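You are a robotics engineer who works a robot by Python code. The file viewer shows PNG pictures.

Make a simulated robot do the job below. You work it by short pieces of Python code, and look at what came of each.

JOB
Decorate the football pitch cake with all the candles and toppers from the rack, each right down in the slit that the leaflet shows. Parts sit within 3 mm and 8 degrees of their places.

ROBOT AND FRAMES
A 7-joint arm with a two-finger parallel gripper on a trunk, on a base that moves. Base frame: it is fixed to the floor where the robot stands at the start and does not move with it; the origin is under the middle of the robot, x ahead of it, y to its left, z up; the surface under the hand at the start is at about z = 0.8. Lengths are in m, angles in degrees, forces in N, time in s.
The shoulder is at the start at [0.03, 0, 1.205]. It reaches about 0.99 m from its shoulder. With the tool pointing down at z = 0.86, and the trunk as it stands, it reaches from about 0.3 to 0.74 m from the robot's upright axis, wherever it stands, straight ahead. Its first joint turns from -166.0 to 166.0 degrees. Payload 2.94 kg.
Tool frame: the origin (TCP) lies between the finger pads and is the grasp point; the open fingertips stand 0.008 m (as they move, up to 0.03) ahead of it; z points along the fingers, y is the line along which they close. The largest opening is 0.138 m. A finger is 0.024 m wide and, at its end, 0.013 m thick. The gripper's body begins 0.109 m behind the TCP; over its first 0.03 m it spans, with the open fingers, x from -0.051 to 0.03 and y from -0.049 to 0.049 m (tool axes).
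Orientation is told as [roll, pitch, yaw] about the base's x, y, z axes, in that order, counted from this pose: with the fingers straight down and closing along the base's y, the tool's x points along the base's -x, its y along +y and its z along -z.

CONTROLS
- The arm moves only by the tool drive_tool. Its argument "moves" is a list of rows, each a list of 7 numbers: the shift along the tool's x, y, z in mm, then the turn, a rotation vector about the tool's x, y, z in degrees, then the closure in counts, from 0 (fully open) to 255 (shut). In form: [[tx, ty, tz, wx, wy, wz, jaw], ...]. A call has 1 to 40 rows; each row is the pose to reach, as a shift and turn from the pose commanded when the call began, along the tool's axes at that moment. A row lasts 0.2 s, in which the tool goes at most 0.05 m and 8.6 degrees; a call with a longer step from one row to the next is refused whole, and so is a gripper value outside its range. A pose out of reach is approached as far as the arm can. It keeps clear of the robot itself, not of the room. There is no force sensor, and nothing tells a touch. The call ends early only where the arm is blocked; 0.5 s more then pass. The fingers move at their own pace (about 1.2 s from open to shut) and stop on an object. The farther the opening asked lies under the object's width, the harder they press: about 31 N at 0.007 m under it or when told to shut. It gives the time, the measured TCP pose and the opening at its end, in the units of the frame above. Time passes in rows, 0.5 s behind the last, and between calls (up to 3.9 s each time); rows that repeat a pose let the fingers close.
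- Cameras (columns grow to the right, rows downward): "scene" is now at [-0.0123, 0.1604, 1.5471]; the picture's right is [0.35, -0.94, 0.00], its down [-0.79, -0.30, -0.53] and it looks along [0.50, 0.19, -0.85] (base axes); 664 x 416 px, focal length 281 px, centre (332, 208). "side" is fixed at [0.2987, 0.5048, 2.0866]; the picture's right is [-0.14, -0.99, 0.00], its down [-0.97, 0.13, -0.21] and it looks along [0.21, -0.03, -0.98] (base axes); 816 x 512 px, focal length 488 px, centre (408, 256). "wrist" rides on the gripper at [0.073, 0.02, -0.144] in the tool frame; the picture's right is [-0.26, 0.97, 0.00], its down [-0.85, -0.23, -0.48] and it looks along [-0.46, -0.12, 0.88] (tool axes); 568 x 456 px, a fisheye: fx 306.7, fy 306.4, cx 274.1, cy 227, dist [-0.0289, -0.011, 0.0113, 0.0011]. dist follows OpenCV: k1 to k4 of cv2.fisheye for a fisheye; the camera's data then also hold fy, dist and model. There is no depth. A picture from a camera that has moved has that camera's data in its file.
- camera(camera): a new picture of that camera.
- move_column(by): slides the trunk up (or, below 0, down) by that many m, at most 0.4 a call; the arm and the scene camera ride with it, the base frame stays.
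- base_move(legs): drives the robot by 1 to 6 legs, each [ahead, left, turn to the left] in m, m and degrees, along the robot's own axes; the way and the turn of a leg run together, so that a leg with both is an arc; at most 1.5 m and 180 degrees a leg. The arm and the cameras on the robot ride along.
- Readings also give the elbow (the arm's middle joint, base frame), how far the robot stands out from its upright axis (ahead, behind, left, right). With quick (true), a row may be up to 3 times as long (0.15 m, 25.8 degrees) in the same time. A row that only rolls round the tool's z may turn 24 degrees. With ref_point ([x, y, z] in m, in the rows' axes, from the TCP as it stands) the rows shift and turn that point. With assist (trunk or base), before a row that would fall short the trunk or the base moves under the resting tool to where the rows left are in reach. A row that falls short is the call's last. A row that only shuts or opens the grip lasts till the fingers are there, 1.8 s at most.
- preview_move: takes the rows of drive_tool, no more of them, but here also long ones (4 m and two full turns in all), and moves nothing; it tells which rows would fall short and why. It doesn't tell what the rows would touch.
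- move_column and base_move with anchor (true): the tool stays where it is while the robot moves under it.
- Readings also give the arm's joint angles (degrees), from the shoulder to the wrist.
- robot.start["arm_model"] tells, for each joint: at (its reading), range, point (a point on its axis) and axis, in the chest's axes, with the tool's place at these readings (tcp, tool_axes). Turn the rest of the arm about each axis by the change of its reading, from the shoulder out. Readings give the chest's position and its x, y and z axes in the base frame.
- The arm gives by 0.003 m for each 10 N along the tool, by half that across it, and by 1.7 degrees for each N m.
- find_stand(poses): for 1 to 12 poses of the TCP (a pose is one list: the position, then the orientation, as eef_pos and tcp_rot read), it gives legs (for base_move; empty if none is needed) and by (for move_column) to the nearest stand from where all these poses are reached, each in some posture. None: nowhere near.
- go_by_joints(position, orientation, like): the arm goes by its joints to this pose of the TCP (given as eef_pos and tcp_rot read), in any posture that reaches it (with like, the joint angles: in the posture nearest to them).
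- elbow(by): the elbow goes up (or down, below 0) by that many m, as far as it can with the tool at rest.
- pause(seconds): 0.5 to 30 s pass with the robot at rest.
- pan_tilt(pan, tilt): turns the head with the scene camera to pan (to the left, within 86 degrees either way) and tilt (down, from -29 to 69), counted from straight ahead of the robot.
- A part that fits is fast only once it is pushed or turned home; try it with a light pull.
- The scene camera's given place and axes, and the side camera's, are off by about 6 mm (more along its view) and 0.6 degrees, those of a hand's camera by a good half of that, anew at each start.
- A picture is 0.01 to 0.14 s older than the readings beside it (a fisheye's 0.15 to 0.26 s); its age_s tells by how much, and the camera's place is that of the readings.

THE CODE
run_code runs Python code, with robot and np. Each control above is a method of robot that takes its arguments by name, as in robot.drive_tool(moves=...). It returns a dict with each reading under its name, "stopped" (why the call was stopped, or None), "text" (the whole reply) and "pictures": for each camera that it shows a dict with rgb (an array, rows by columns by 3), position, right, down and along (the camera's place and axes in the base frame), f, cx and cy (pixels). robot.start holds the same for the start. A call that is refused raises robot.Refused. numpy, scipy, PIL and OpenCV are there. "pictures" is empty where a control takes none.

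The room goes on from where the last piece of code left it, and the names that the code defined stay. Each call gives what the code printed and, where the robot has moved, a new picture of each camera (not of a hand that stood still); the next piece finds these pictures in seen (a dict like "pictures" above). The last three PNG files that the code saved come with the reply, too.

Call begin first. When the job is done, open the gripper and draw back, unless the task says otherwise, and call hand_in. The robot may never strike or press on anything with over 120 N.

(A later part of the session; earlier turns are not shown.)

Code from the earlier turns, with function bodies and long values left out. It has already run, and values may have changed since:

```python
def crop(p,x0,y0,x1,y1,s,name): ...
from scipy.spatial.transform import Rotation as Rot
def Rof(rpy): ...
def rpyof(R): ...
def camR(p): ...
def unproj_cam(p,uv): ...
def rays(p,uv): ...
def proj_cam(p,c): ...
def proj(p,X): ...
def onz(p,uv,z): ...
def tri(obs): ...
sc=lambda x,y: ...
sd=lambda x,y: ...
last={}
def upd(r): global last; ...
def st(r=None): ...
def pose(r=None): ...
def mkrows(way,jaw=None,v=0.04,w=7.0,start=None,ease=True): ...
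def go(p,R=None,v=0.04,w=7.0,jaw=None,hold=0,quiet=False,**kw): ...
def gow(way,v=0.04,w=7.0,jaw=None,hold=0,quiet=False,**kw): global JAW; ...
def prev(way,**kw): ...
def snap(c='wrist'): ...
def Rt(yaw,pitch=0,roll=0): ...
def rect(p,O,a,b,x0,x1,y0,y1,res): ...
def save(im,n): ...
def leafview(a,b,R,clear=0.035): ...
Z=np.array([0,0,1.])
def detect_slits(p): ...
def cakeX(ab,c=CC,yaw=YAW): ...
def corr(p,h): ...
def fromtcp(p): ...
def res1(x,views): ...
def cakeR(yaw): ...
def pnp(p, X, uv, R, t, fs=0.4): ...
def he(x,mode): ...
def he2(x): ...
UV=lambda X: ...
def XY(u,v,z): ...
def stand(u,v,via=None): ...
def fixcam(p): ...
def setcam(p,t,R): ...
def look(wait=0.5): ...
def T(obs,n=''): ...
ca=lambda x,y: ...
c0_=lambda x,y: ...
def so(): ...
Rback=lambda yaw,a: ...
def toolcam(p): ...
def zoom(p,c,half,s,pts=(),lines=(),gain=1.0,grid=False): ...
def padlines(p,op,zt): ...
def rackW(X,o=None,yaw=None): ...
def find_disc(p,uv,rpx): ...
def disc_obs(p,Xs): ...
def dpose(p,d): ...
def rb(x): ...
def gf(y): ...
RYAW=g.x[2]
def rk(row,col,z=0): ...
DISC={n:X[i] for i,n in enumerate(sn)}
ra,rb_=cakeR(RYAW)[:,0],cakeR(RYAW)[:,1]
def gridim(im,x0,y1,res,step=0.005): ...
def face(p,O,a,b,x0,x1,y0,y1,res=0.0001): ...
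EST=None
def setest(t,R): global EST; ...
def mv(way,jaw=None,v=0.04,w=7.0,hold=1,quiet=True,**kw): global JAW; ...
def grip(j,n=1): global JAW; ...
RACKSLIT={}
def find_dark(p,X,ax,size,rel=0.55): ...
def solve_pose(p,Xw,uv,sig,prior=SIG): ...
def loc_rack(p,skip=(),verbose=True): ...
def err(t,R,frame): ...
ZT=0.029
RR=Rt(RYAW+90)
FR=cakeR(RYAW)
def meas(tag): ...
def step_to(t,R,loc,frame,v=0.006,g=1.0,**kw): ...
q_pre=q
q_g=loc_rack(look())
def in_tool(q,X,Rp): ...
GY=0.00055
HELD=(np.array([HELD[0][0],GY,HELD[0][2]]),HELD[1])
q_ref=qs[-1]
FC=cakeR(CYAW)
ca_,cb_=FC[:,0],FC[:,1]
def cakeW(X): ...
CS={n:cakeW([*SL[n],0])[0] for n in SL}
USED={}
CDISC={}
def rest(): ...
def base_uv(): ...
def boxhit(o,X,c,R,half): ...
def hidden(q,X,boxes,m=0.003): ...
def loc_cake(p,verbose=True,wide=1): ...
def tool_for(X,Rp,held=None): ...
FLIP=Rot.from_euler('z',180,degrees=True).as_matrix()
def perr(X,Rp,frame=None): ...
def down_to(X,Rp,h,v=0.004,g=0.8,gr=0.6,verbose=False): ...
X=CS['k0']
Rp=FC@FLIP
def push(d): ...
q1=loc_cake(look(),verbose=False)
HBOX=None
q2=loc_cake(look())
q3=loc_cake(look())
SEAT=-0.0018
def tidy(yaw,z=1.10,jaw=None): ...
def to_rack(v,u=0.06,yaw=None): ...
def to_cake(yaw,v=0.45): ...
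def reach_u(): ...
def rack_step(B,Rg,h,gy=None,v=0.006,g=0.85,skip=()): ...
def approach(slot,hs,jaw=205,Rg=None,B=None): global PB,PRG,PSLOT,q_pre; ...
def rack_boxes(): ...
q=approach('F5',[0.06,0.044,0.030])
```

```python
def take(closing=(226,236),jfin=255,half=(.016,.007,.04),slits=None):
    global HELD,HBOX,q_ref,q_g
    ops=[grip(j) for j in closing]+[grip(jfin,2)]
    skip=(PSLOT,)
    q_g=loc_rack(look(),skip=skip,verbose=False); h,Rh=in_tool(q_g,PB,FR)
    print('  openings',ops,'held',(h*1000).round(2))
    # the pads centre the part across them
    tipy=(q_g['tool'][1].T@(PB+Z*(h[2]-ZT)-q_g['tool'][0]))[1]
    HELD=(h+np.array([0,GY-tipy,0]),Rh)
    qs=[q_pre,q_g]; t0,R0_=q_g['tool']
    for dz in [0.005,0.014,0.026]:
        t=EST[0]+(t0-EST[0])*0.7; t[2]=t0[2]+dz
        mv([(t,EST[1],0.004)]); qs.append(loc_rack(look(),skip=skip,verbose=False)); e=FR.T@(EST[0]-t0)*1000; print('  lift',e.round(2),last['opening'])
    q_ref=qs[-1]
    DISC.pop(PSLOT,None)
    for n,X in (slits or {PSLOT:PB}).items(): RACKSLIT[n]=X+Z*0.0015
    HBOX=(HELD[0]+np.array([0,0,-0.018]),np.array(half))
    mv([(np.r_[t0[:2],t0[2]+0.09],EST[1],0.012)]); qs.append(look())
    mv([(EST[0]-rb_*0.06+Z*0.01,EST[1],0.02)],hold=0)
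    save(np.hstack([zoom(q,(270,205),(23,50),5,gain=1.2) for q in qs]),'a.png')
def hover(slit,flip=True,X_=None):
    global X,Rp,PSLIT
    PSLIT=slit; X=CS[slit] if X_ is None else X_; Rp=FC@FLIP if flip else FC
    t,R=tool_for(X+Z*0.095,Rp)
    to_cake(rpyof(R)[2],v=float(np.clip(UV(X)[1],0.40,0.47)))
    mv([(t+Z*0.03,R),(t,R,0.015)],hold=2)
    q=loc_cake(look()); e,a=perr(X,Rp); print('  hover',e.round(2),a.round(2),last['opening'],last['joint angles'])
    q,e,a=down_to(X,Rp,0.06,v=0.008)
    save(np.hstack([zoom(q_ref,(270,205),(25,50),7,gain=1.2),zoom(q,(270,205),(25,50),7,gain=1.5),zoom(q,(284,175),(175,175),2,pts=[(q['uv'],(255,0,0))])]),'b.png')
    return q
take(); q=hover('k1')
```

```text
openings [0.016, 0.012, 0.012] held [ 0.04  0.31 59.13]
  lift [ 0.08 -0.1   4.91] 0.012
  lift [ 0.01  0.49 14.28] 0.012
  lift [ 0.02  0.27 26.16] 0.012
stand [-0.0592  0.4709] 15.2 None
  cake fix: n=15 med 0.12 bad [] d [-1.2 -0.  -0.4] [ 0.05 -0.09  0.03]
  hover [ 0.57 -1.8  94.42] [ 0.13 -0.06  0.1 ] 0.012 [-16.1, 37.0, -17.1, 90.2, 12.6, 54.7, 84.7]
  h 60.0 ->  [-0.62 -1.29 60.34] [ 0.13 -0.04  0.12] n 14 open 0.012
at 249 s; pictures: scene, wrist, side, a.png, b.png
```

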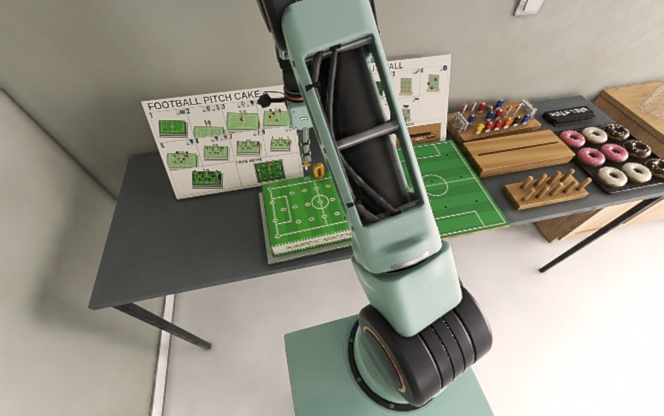

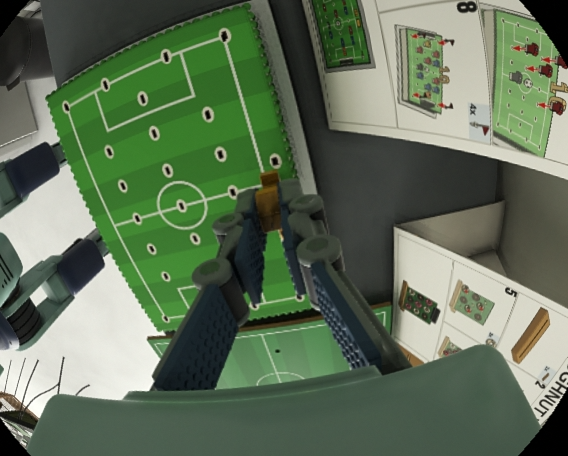

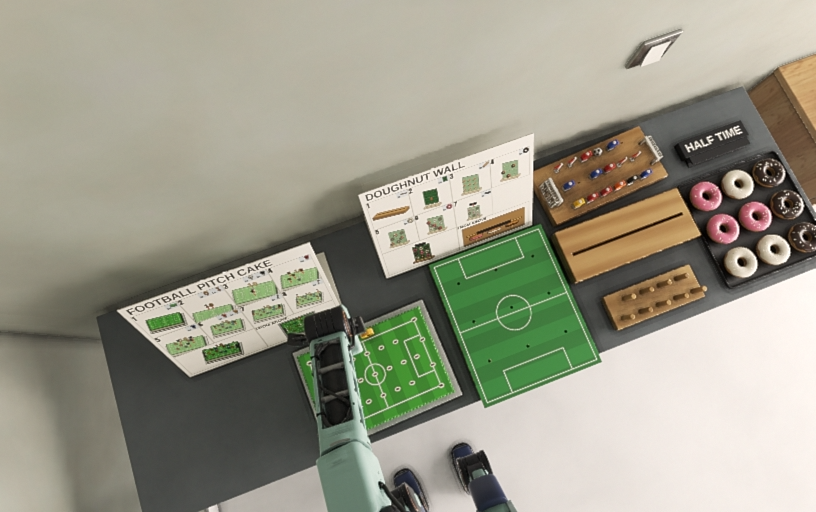

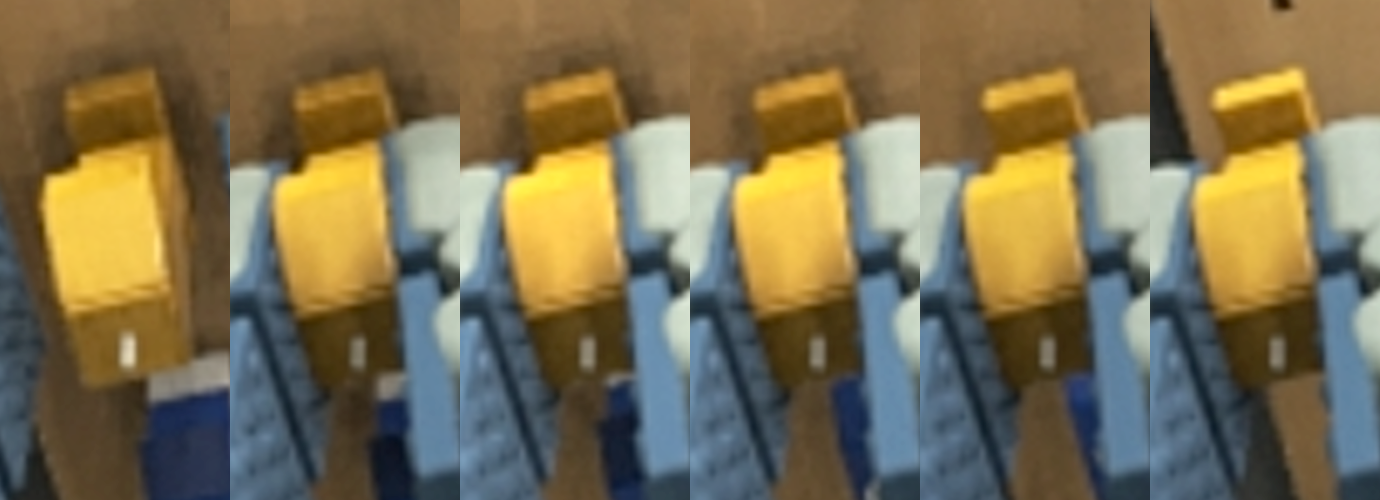

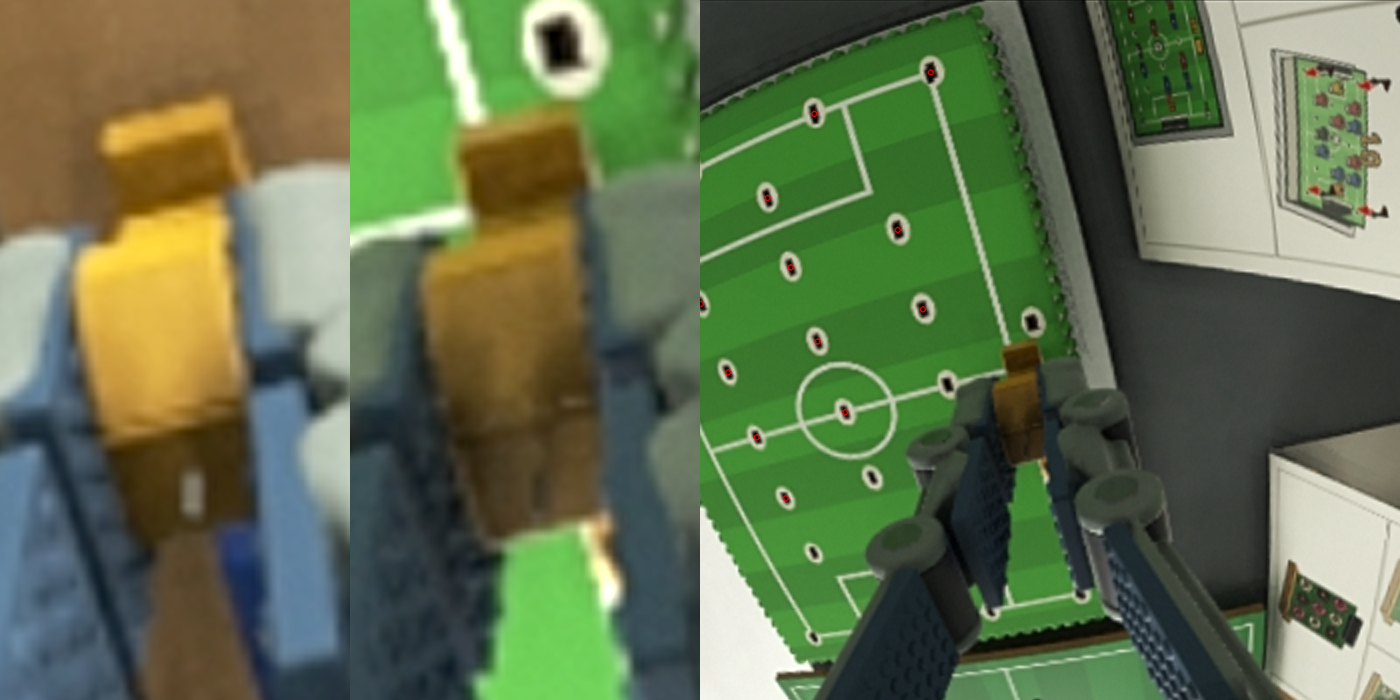

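```python
def insert(tol=(0.9,0.55),hs=(0.036,0.027,0.021)):
    for h in hs: q,e,a=down_to(X,Rp,h)
    for i in range(4):
        if abs(e[0])<tol[0] and abs(e[1])<tol[1]: break
        down_to(X,Rp,hs[-2],g=0.6); q,e,a=down_to(X,Rp,hs[-1],g=0.7)
    else: raise RuntimeError('not aligned')
    for h in [0.014,0.008,0.002]:
        q,e,a=down_to(X,Rp,h,g=0.6,gr=0.3,v=0.003)
        if e[2]-h*1000>1.5: raise RuntimeError('blocked')
    over=e[2]-2.0; over=max(over,0)
    zs=e[2]; d=(zs-SEAT*1000)+1.0
    for i in range(4):
        q,e,a=push(d/1000); moved=zs-e[2]; over+=d-moved; zs=e[2]; d=1.5
        if i>0 and moved<0.3 and over>2.3: break
    print('  seat %.2f over %.1f'%(zs,over))
    return q,zs,over
def release(over,box,opening=(226,205),disc=False,up=0.05,slits=None):
    global HBOX
    t=EST[0].copy(); R=EST[1]
    mv([(t+Z*(over-0.7)/1000,R,0.002)]); setest(t,R)
    for j in opening: grip(j)
    HBOX=None
    for n in (slits or [PSLIT]): USED[n]=(X+Z*box[2],FC,np.array(box))
    q1=loc_cake(look(),verbose=False); print('  open',perr(X,Rp)[0].round(2))
    mv([(EST[0]+Z*0.012,EST[1],0.004),(EST[0]+Z*up,EST[1],0.012)]); q2=loc_cake(look())
    if disc:
        D0=X+Z*(0.0400+SEAT); f=disc_obs(q2,{'d':D0})
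        print('  neck seen at',f, 'expected',proj(q2,D0)[0])
        CDISC[PSLIT]=D0
    return q1,q2
q,zs,over=insert()
assert zs<-0.8
q1,q2=release(over,(.014,.007,.03))
save(np.hstack([zoom(q,(270,205),(25,45),7,gain=1.6),zoom(q1,(270,205),(25,45),7,gain=1.6),zoom(q2,(272,185),(45,45),7,gain=1.6)]),'a.png')
```

```text
h 36.0 ->  [-0.19  0.21 36.51] [ 0.14 -0.07  0.14] n 14 open 0.012
  h 27.0 ->  [ 0.02  0.4  26.93] [ 0.12 -0.08  0.13] n 14 open 0.012
  h 21.0 ->  [-0.01  0.19 21.05] [-0.16  0.03 -0.22] n 14 open 0.012
  h 14.0 ->  [-0.   -0.38 13.96] [-0.17  0.06 -0.23] n 14 open 0.012
  h 8.0 ->  [-0.11 -0.57  7.92] [-0.26  0.04 -0.24] n 14 open 0.012
  h 2.0 ->  [ 0.14 -0.66  2.49] [-0.21  0.09 -0.26] n 13 open 0.012
  push 5.3 ->  [ 0.03 -0.71 -2.88] [-0.23  0.07 -0.24] 0.012
  push 1.5 ->  [-0.43 -0.72 -2.94] [-0.27  0.08 -0.24] 0.012
  push 1.5 ->  [-0.13 -0.67 -2.96] [-0.38  0.09 -0.24] 0.012
  seat -2.96 over 3.3
!! off [-2.4 -1.3  4. ] None
  open [-0.11 -0.73 -3.74]
  cake fix: n=14 med 0.12 bad [] d [-1.  -0.2  0.5] [-0.01 -0.08  0.12]
at 267 s; pictures: scene, wrist, side, a.png
```

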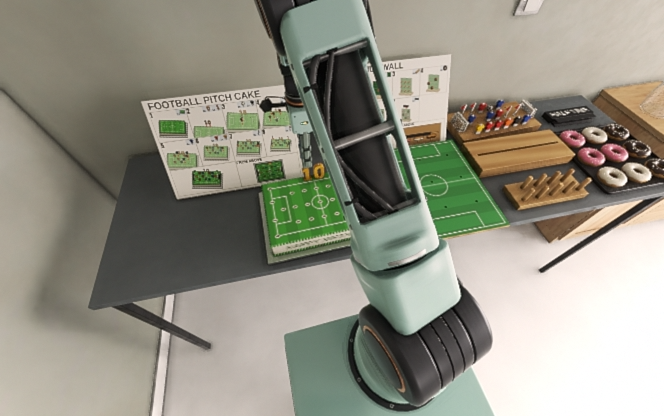

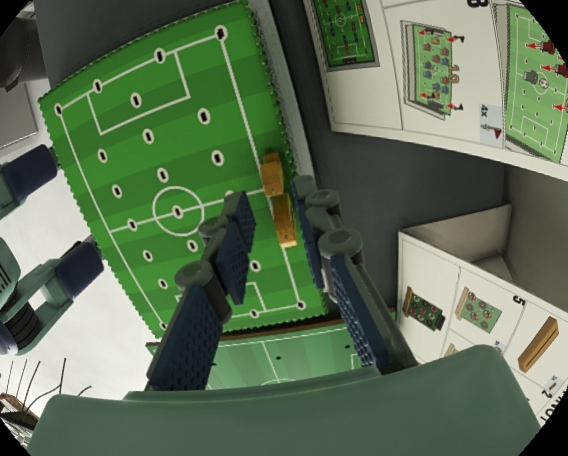

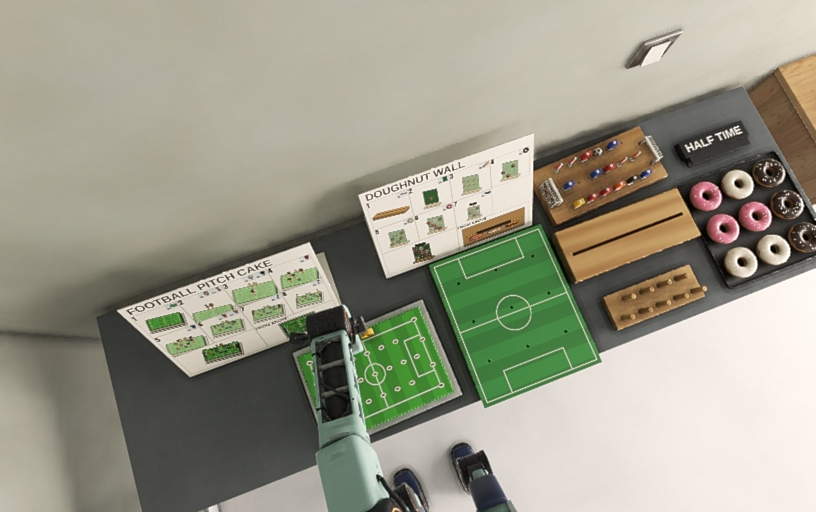

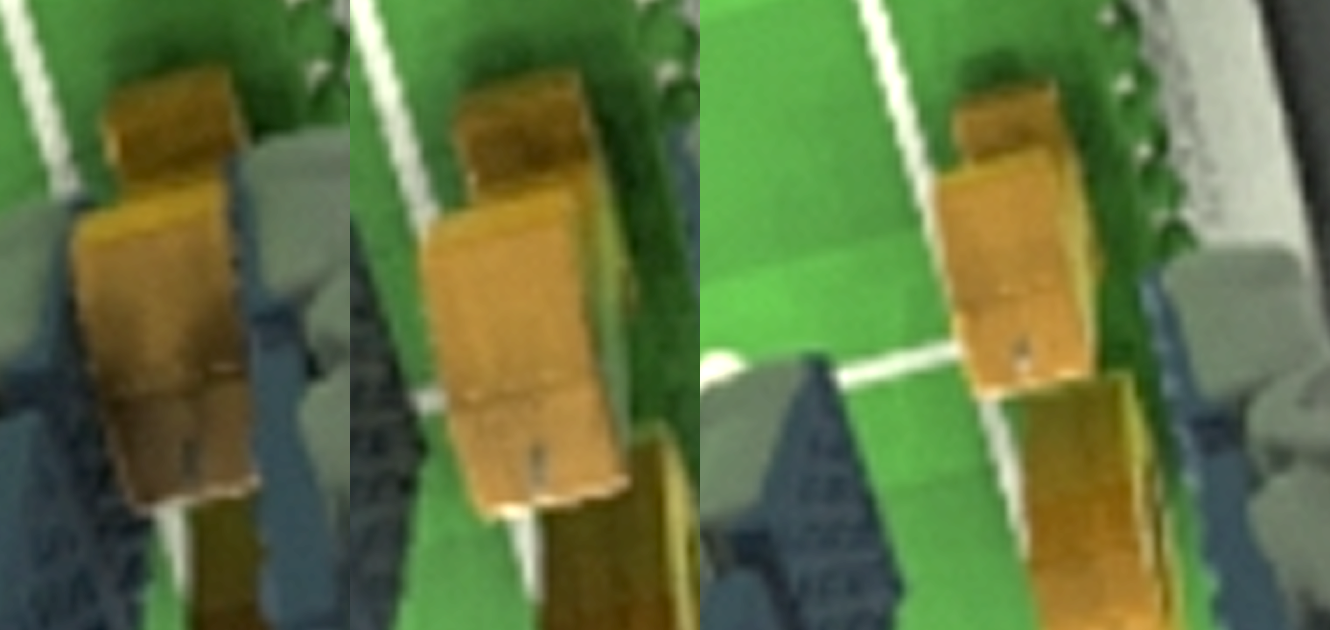

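```python
SEAT=-0.0022
to_rack(-0.286)
q=approach('F3',[0.05,0.028,0.015,0.0075],jaw=190); st()
cen=PB+Z*0.014
th=np.linspace(0,2*np.pi,40); d=cen-q['position']; d/=np.linalg.norm(d); e1=np.cross(d,Z); e1/=np.linalg.norm(e1); e2=np.cross(d,e1)
circ=proj(q,cen+0.011*(np.cos(th)[:,None]*e1+np.sin(th)[:,None]*e2))
save(zoom(q,(268,200),(60,60),6,pts=[(q['uv'],(0,255,0))],lines=[(circ,(255,0,0))]),'a.png')
```

```text
stand [ 0.064 -0.285] 15.2 None
  rack fix: n=11 med 0.15 bad [] d [ 0.  -1.1 -0.2] [ 0.01 -0.04 -0.06]
  out 0.780 q [3.9, 57.9, 7.3, 64.0, -7.1, 58.8, -87.3]
  tips 50 ->  [ 0.3  -0.15 49.09] [-0.16  0.07 -0.22] n 10 out 0.780
  tips 28 ->  [-0.35 -0.06 28.93] [0.07 0.04 0.16] n 9 out 0.779
  tips 15 ->  [ 0.53 -0.3  14.69] [0.08 0.02 0.18] n 8 out 0.779
  tips 8 ->  [0.24 0.42 7.97] [0.07 0.06 0.17] n 7 out 0.779
t 289.4 pos [0.7819, -0.087, 0.8634] rot [0.0, 0.0, 106.7] open 0.0349 q [3.8, 65.2, 7.0, 63.1, -8.0, 52.1, -87.2] base [0.1356, -0.2586, 15.2] chest [0.1387, -0.262, 1.2033] stop None
at 289 s; pictures: scene, wrist, side, a.png
```

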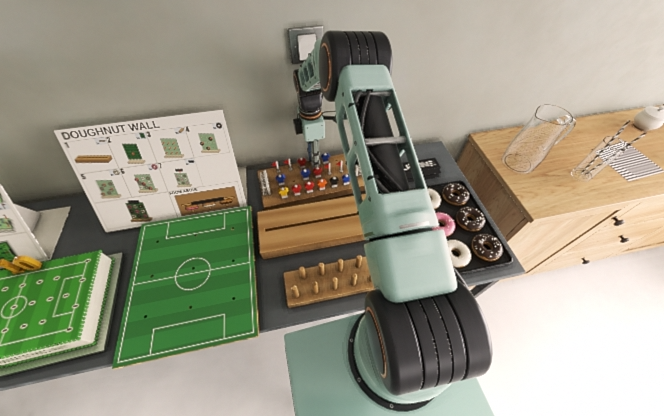

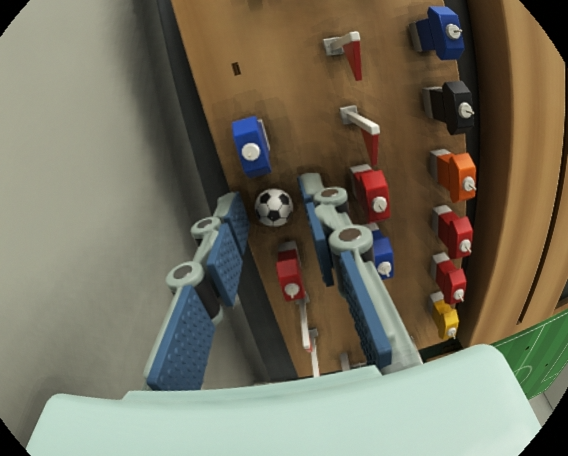

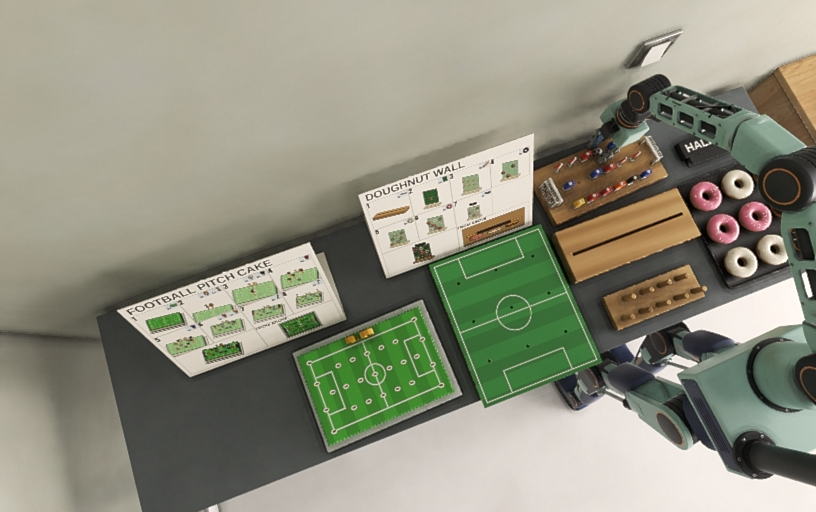

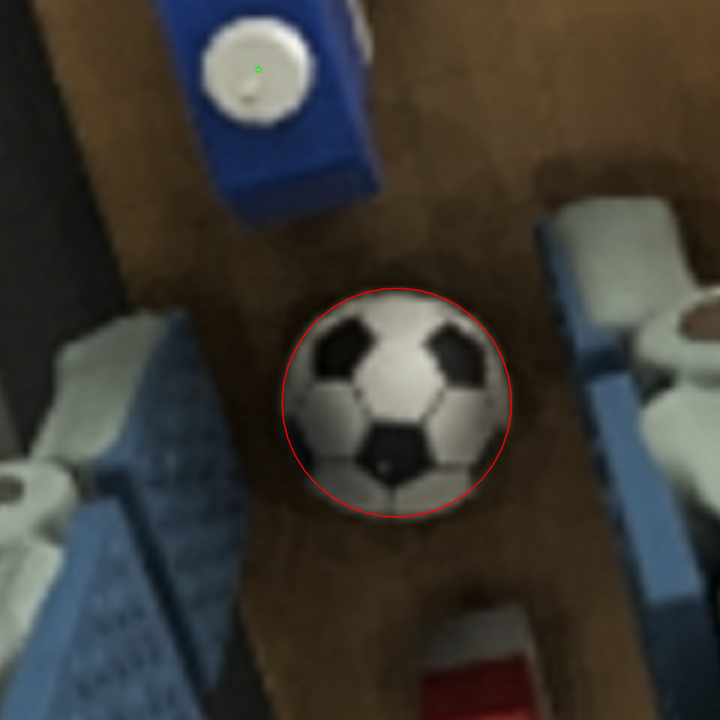

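```python
take(closing=(207,215),jfin=232,half=(.012,.012,.03)); q=hover('M0')
```

```text
openings [0.0259, 0.0219, 0.0216] held [-0.41  0.97 37.06]
  lift [-0.48 -0.06  4.4 ] 0.0216
  lift [-0.36 -0.09 13.96] 0.0216
  lift [-0.    0.8  26.33] 0.0216
stand [-0.0637  0.474 ] 15.5 None
  cake fix: n=12 med 0.18 bad [] d [-0.4 -1.1 -0.6] [-0.03 -0.   -0.01]
  hover [ 0.08 -1.35 95.22] [-0.01  0.06  0.01] 0.0216 [-15.7, 26.9, -16.3, 111.8, 10.8, 42.7, 83.3]
  h 60.0 ->  [ 0.38  0.38 59.53] [ 0.02  0.1  -0.01] n 11 open 0.0216
at 317 s; pictures: scene, wrist, side, a.png, b.png
```

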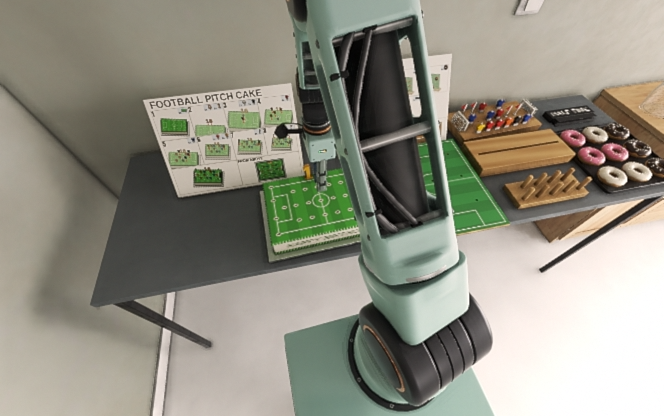

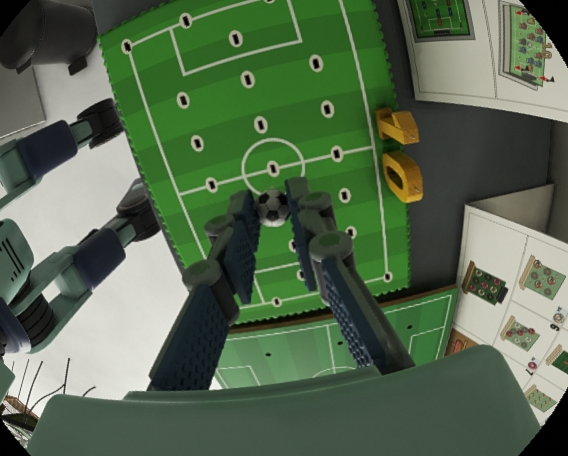

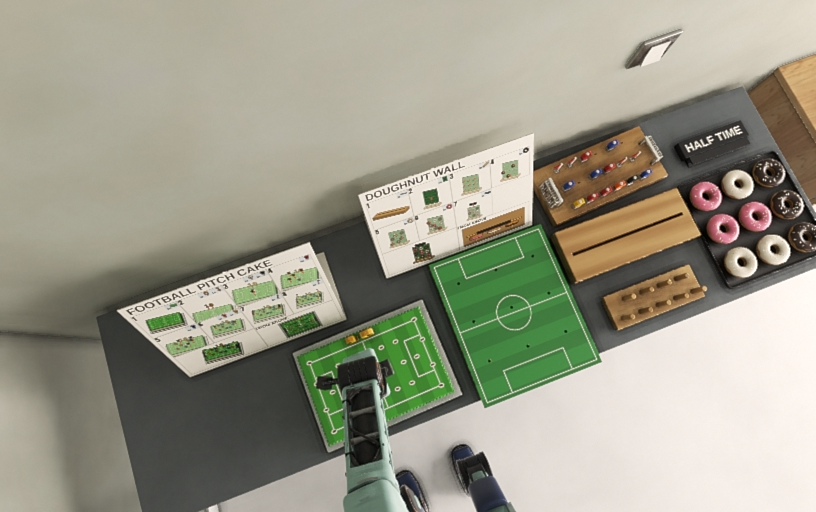

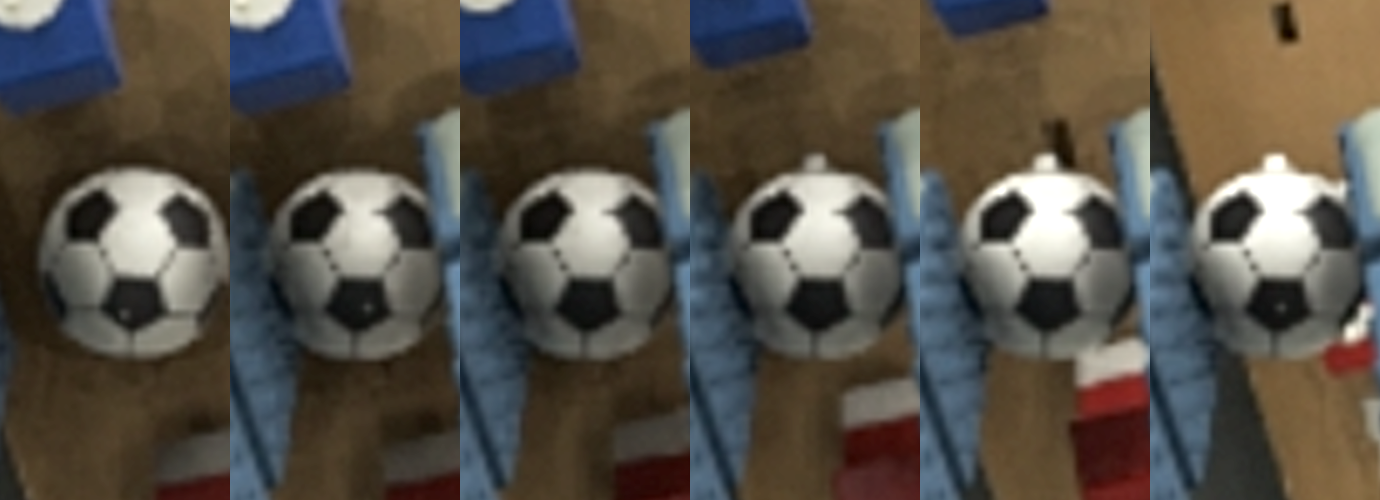

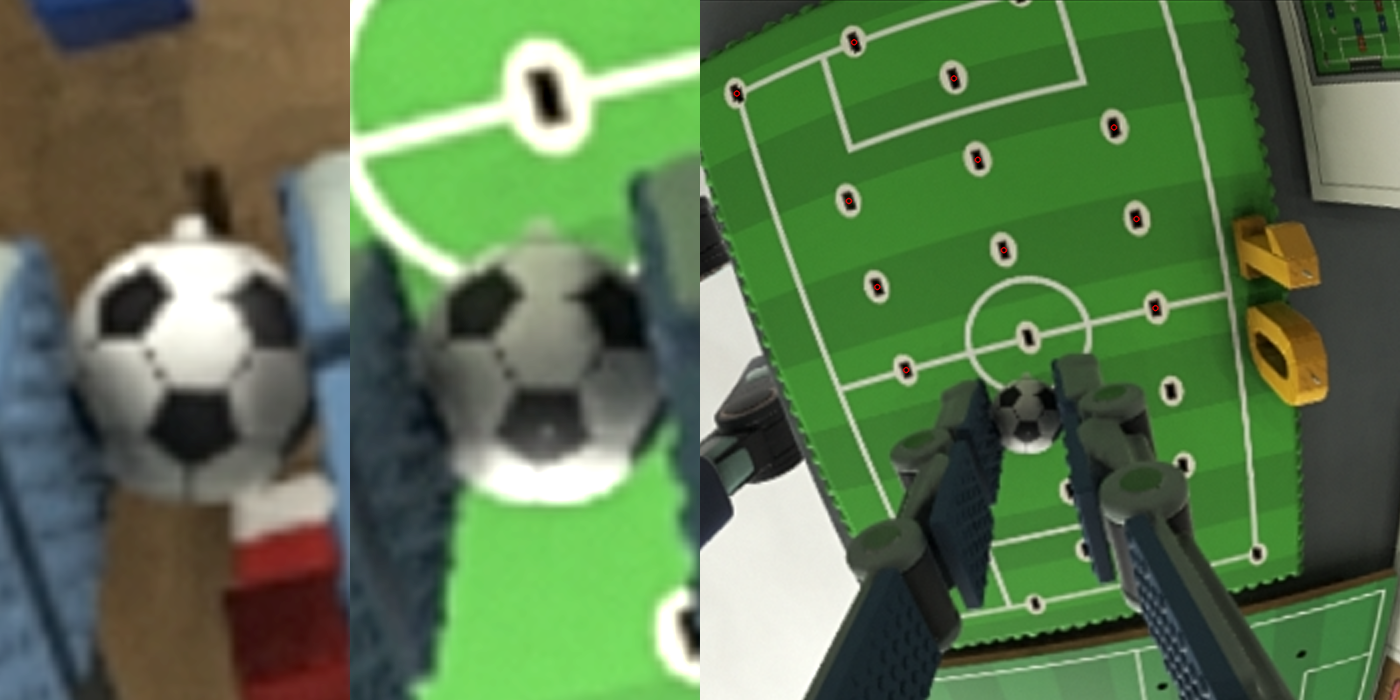

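```python
def tab_lines(p,off=np.zeros(3)):
    qq=toolcam(p); h,Rh=HELD; L=[]
    for s in (-1,1):
        pts=np.array([[.0035,s*.0015,0],[.0035,s*.0015,-.016],[.001,s*.0007,-.022],[-.001,s*.0007,-.022],[-.0035,s*.0015,-.016],[-.0035,s*.0015,0]])+off
        L.append((proj(qq,h+pts@Rh.T),(255,0,0)))
    return L
save(np.hstack([zoom(q_ref,(272,195),(20,25),16,lines=tab_lines(q_ref)),zoom(q,(272,195),(20,25),16,lines=tab_lines(q),gain=1.3)]),'a.png'); print(HELD[0])
```

```text
[-0.0004  0.0006  0.0371]
at 317 s; pictures: a.png
```

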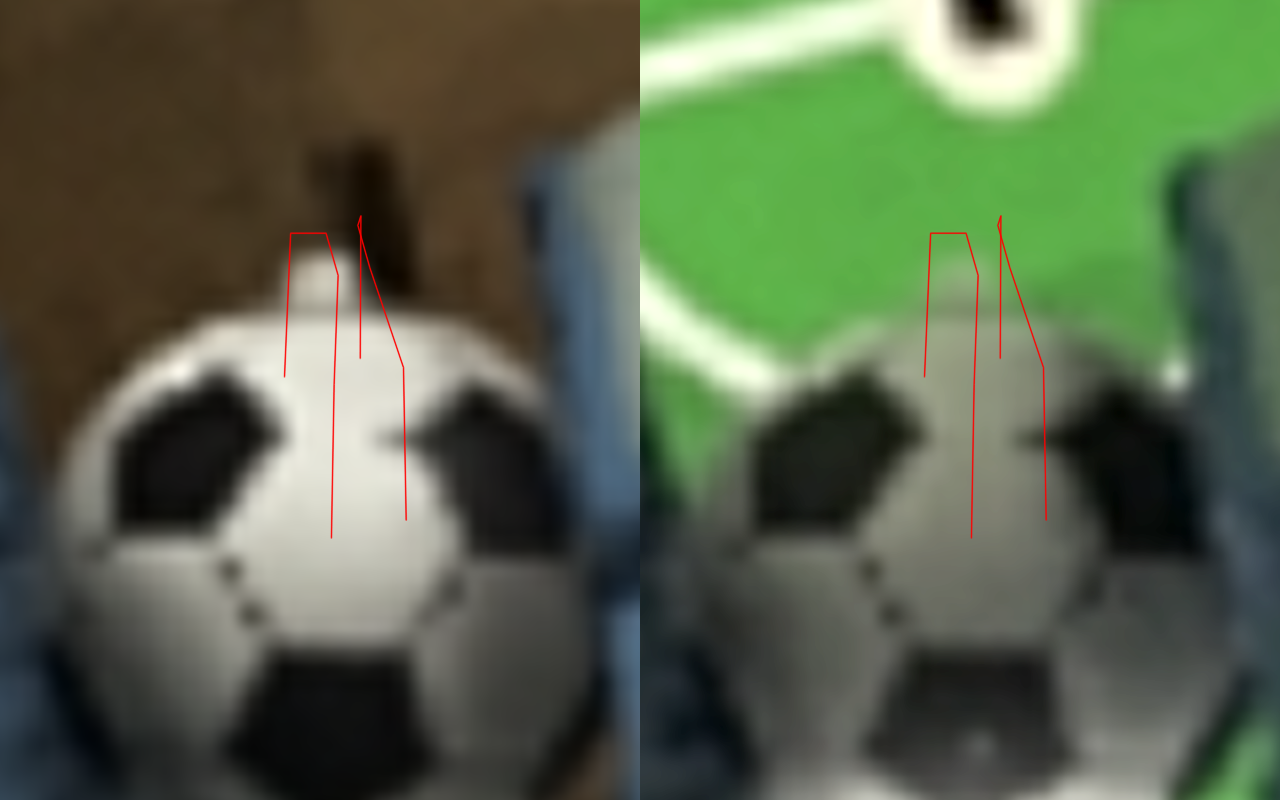

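```python
q,zs,over=insert()
assert zs<-0.5
q1,q2=release(over,(.012,.012,.013),opening=(208,190),up=0.06)
save(np.hstack([zoom(q,(270,205),(25,45),7,gain=1.6),zoom(q1,(270,205),(25,45),7,gain=1.6),zoom(q2,(272,175),(45,45),7,gain=1.6)]),'a.png')
```

```text
h 36.0 ->  [ 0.24 -0.08 36.69] [-0.05  0.13 -0.03] n 11 open 0.0216
  h 27.0 ->  [ 0.25  0.06 27.77] [ 0.05  0.11 -0.02] n 10 open 0.0216
  h 21.0 ->  [-0.07 -0.22 20.01] [-0.14 -0.38  0.01] n 10 open 0.0216
  h 14.0 ->  [ 0.01 -0.14 14.74] [-0.12 -0.43 -0.01] n 9 open 0.0216
  h 8.0 ->  [-0.39 -0.31  7.56] [ 0.01  0.04 -0.01] n 9 open 0.0216
  h 2.0 ->  [-0.1   0.49  1.74] [ 0.02  0.02 -0.02] n 9 open 0.0216
  push 4.9 ->  [-0.02  0.46 -1.96] [ 0.03  0.05 -0.03] 0.0216
  push 1.5 ->  [ 0.16  0.05 -1.94] [ 0.03  0.03 -0.03] 0.0216
  seat -1.94 over 2.8
  open [ 0.11 -0.3  -1.87]
  cake fix: n=13 med 0.19 bad [] d [-1.3  0.1  0.6] [-0.    0.    0.03]
at 335 s; pictures: scene, wrist, side, a.png
```

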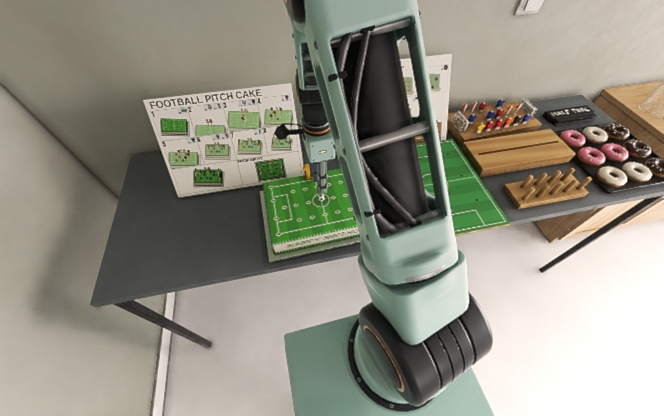

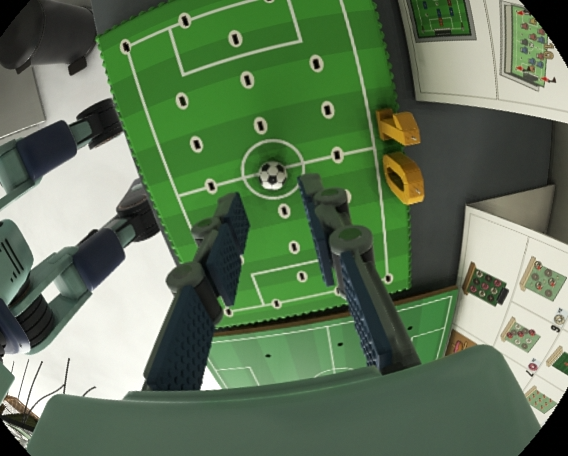

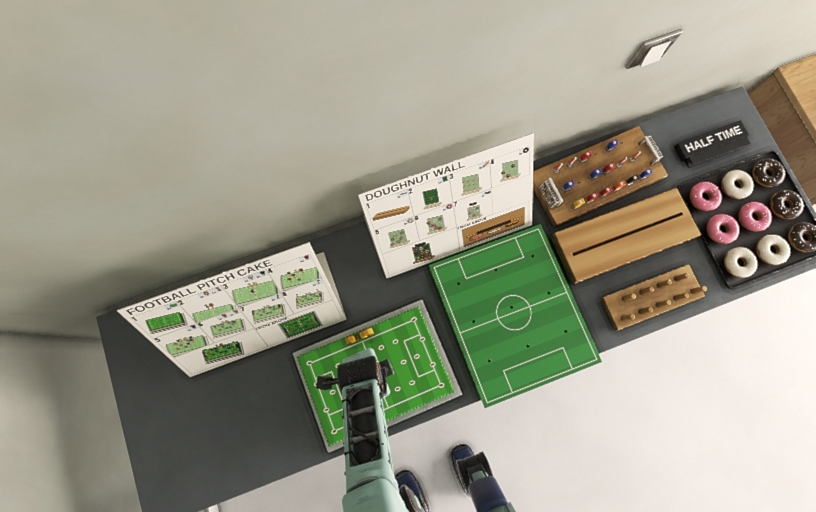

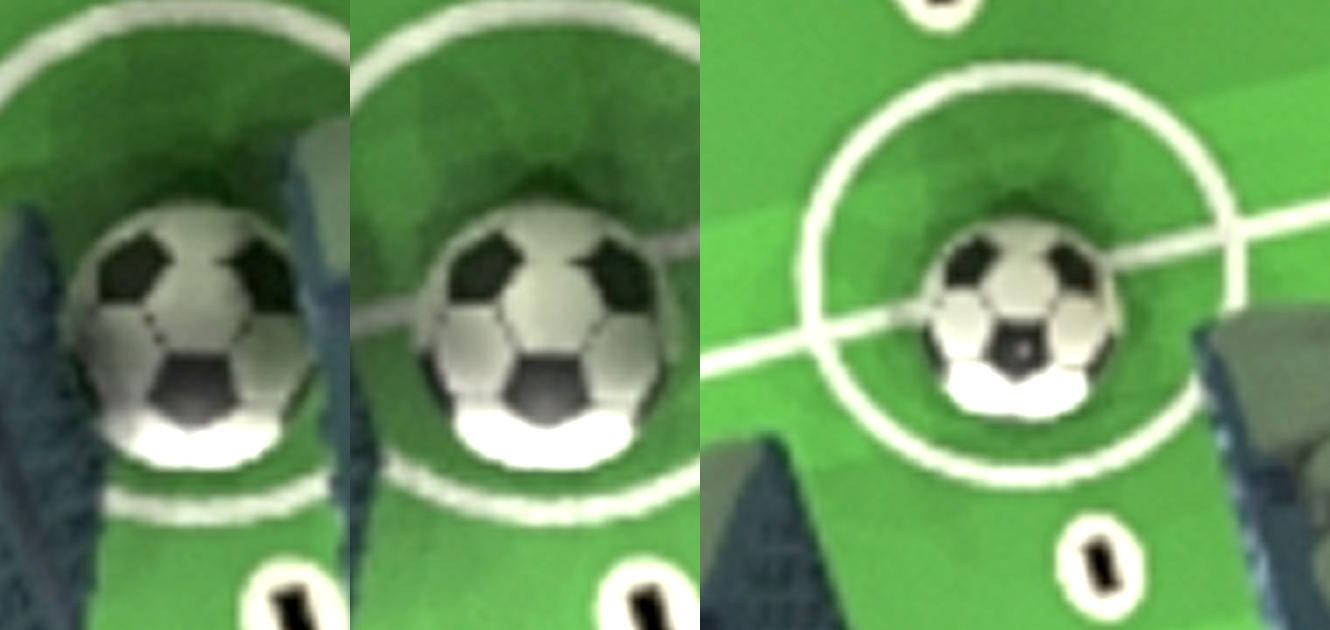

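```python
def fetch_shirt(slot,slit):
    B=rackW(rk(slot[0],int(slot[1])))[0]
    to_rack(UV(B)[1],u={'N':0.03,'M':0.05,'F':0.06}[slot[0]])
    q=approach(slot,[0.052,0.034,0.018])
    take(); assert 0.0105<last['opening']<0.013
    return hover(slit)
def set_shirt():
    q,zs,over=insert()
    assert -4<zs<-0.5,zs
    q1,q2=release(over,(.015,.007,.023),disc=True)
    save(np.hstack([zoom(q,(270,205),(25,45),7,gain=1.6),zoom(q1,(270,205),(25,45),7,gain=1.6),zoom(q2,(272,185),(45,45),7,gain=1.6)]),'c.png')
    return q2
q=fetch_shirt('N4','N0')
```

```text
stand [ 0.0325 -0.3304] 15.7 None
  rack fix: n=11 med 0.14 bad [('sM1', np.float64(0.8))] d [0.9 0.3 0.3] [-0.06 -0.01 -0.  ]
  out 0.669 q [5.9, 46.1, 7.6, 88.0, -7.8, 46.3, -85.9]
  tips 52 ->  [-0.27  0.35 51.55] [ 0.07 -0.2  -0.11] n 11 out 0.670
  tips 34 ->  [-0.08  0.12 34.08] [ 0.19  0.23 -0.08] n 10 out 0.670
  tips 18 ->  [ 0.37 -0.01 18.05] [0.07 0.   0.29] n 10 out 0.670
  openings [0.016, 0.012, 0.012] held [-0.38  0.59 47.06]
  lift [0.02 0.13 4.81] 0.012
  lift [ 0.17 -0.01 14.28] 0.012
  lift [ 0.17 -0.46 25.84] 0.012
stand [-0.0566  0.4655] 15.4 None
  cake fix: n=11 med 0.09 bad [] d [-0.3 -0.3 -1.7] [-0.08  0.02 -0.09]
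  hover [ 0.81 -0.59 93.67] [ 0.03 -0.29  0.04] 0.012 [-17.5, 19.5, -16.3, 122.0, 8.1, 39.4, 86.1]
  h 60.0 ->  [-0.   -0.14 60.45] [ 0.08  0.27 -0.03] n 11 open 0.012
at 384 s; pictures: scene, wrist, side, a.png, b.png
```

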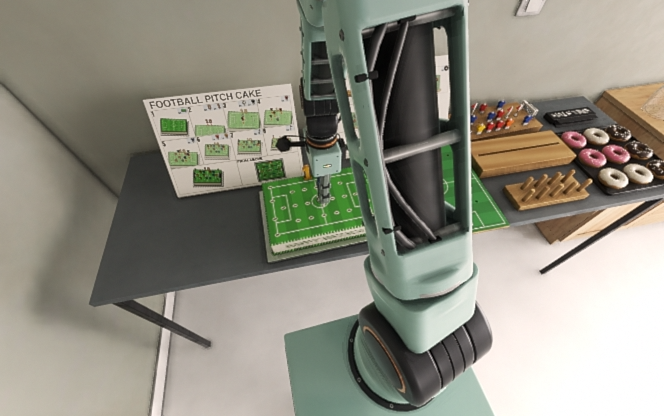

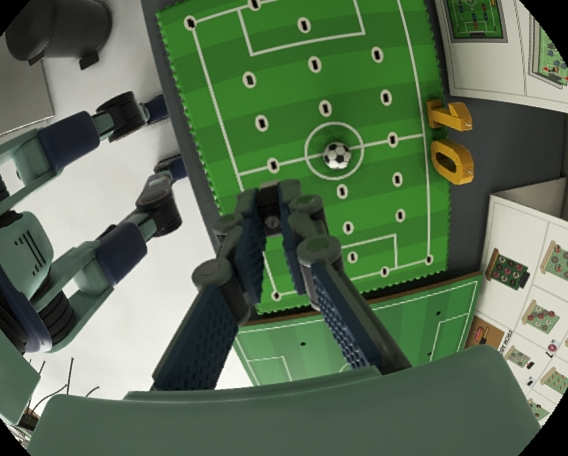

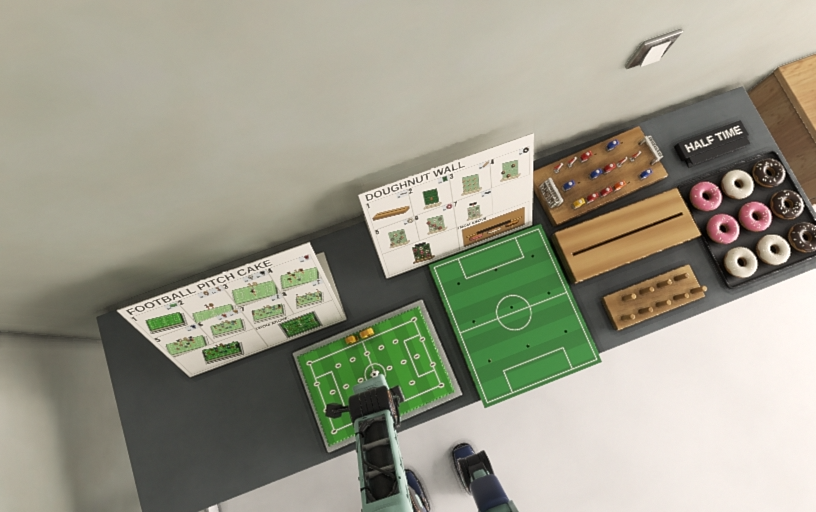

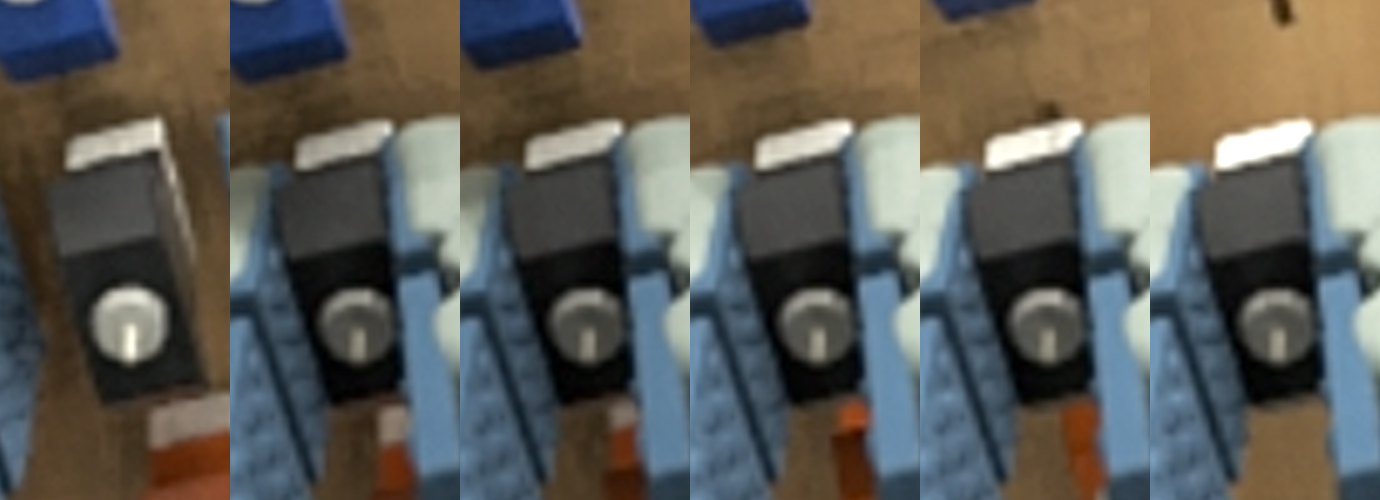

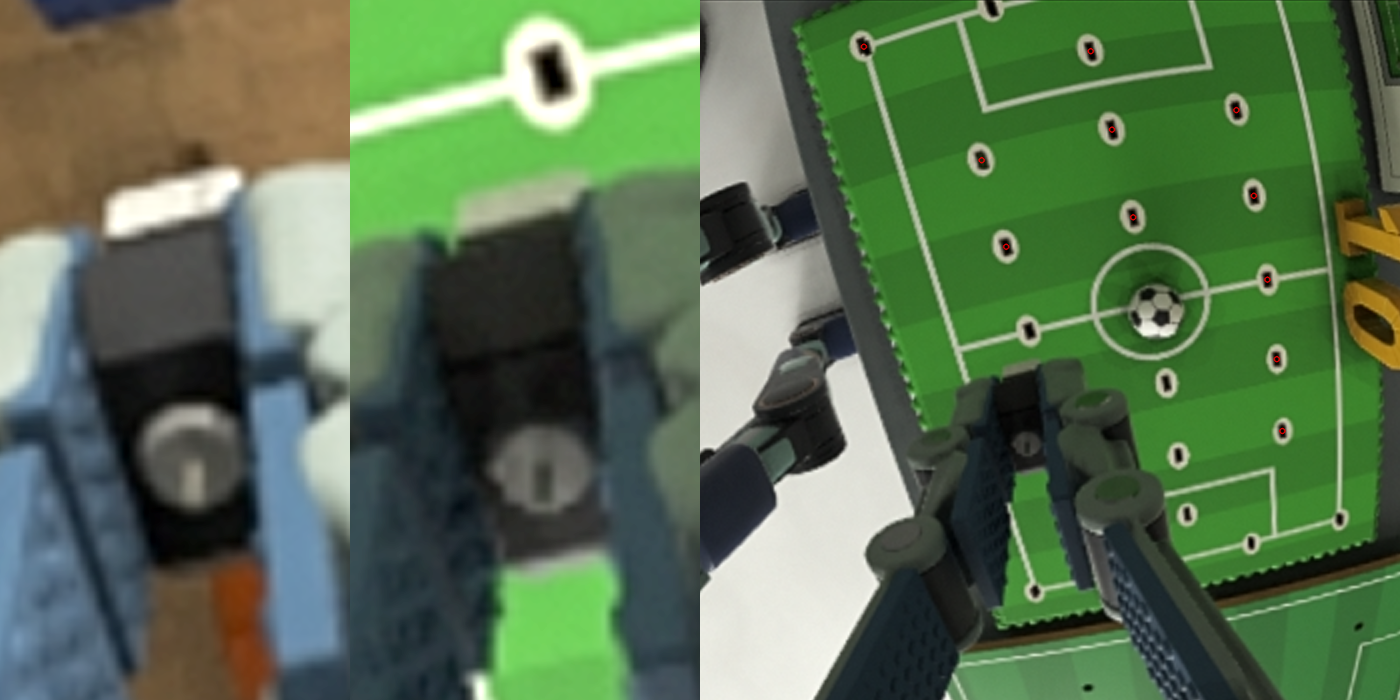

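```python
q2=set_shirt()
q=fetch_shirt('F2','F1')
```

```text
h 36.0 ->  [ 0.03 -0.49 35.63] [ 0.01 -0.25 -0.01] n 10 open 0.012
  h 27.0 ->  [-0.19  0.1  27.96] [0.03 0.24 0.07] n 10 open 0.012
  h 21.0 ->  [-0.24  0.05 20.54] [0.04 0.24 0.05] n 10 open 0.012
  h 14.0 ->  [ 0.16 -0.12 13.71] [-0.03 -0.34  0.05] n 8 open 0.012
  h 8.0 ->  [0.19 0.33 8.7 ] [ 0.06 -0.29  0.05] n 8 open 0.012
  h 2.0 ->  [0.18 0.38 1.95] [-0.05 -0.29  0.04] n 8 open 0.012
  push 5.1 ->  [ 0.18  0.4  -2.46] [-0.05 -0.3   0.07] 0.012
  push 1.5 ->  [ 0.36  0.38 -2.5 ] [ 0.02 -0.3   0.06] 0.012
  push 1.5 ->  [ 0.38  0.41 -2.61] [ 0.06 -0.24  0.07] 0.012
  seat -2.61 over 3.6
  open [ 0.03  0.4  -2.92]
  cake fix: n=10 med 0.12 bad [] d [ 0.1 -0.4 -0.4] [-0.04  0.02 -0.09]
  neck seen at {'d': (np.float64(272.34914855171655), np.float64(188.70541532059354), np.float64(1.125194867264845))} expected [272.3001 188.0167]
stand [ 0.0629 -0.242 ] 15.5 None
  rack fix: n=12 med 0.17 bad [] d [0.1 0.  0.1] [-0.07 -0.   -0.05]
  out 0.782 q [5.5, 58.5, 9.7, 63.2, -9.7, 59.2, -86.5]
  tips 52 ->  [ 0.4   0.08 51.97] [-0.07 -0.17  0.01] n 12 out 0.781
  tips 34 ->  [ 0.02  0.37 33.49] [-0.04  0.35  0.01] n 11 out 0.781
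  tips 18 ->  [ 0.12  0.34 18.26] [0.03 0.33 0.02] n 11 out 0.781
  openings [0.016, 0.0122, 0.0119] held [-0.33  0.83 47.29]
  lift [-0.18 -0.78  4.87] 0.0119
  lift [-0.08 -0.62 13.08] 0.0119
  lift [-0.44  0.45 26.71] 0.0119
stand [-0.0623  0.4582] 15.6 None
  cake fix: n=14 med 0.20 bad [('dN0', 0.8)] d [-0.9  0.2 -0.5] [ 0.05 -0.03 -0.04]
  hover [-0.39 -1.22 95.23] [ 0.04 -0.01  0.01] 0.0119 [-9.7, 32.6, -13.7, 99.7, 9.8, 48.9, 82.3]
  h 60.0 ->  [ 0.04 -0.89 60.58] [0.02 0.02 0.03] n 13 open 0.0119
at 454 s; pictures: scene, wrist, side, c.png, a.png, b.png
```

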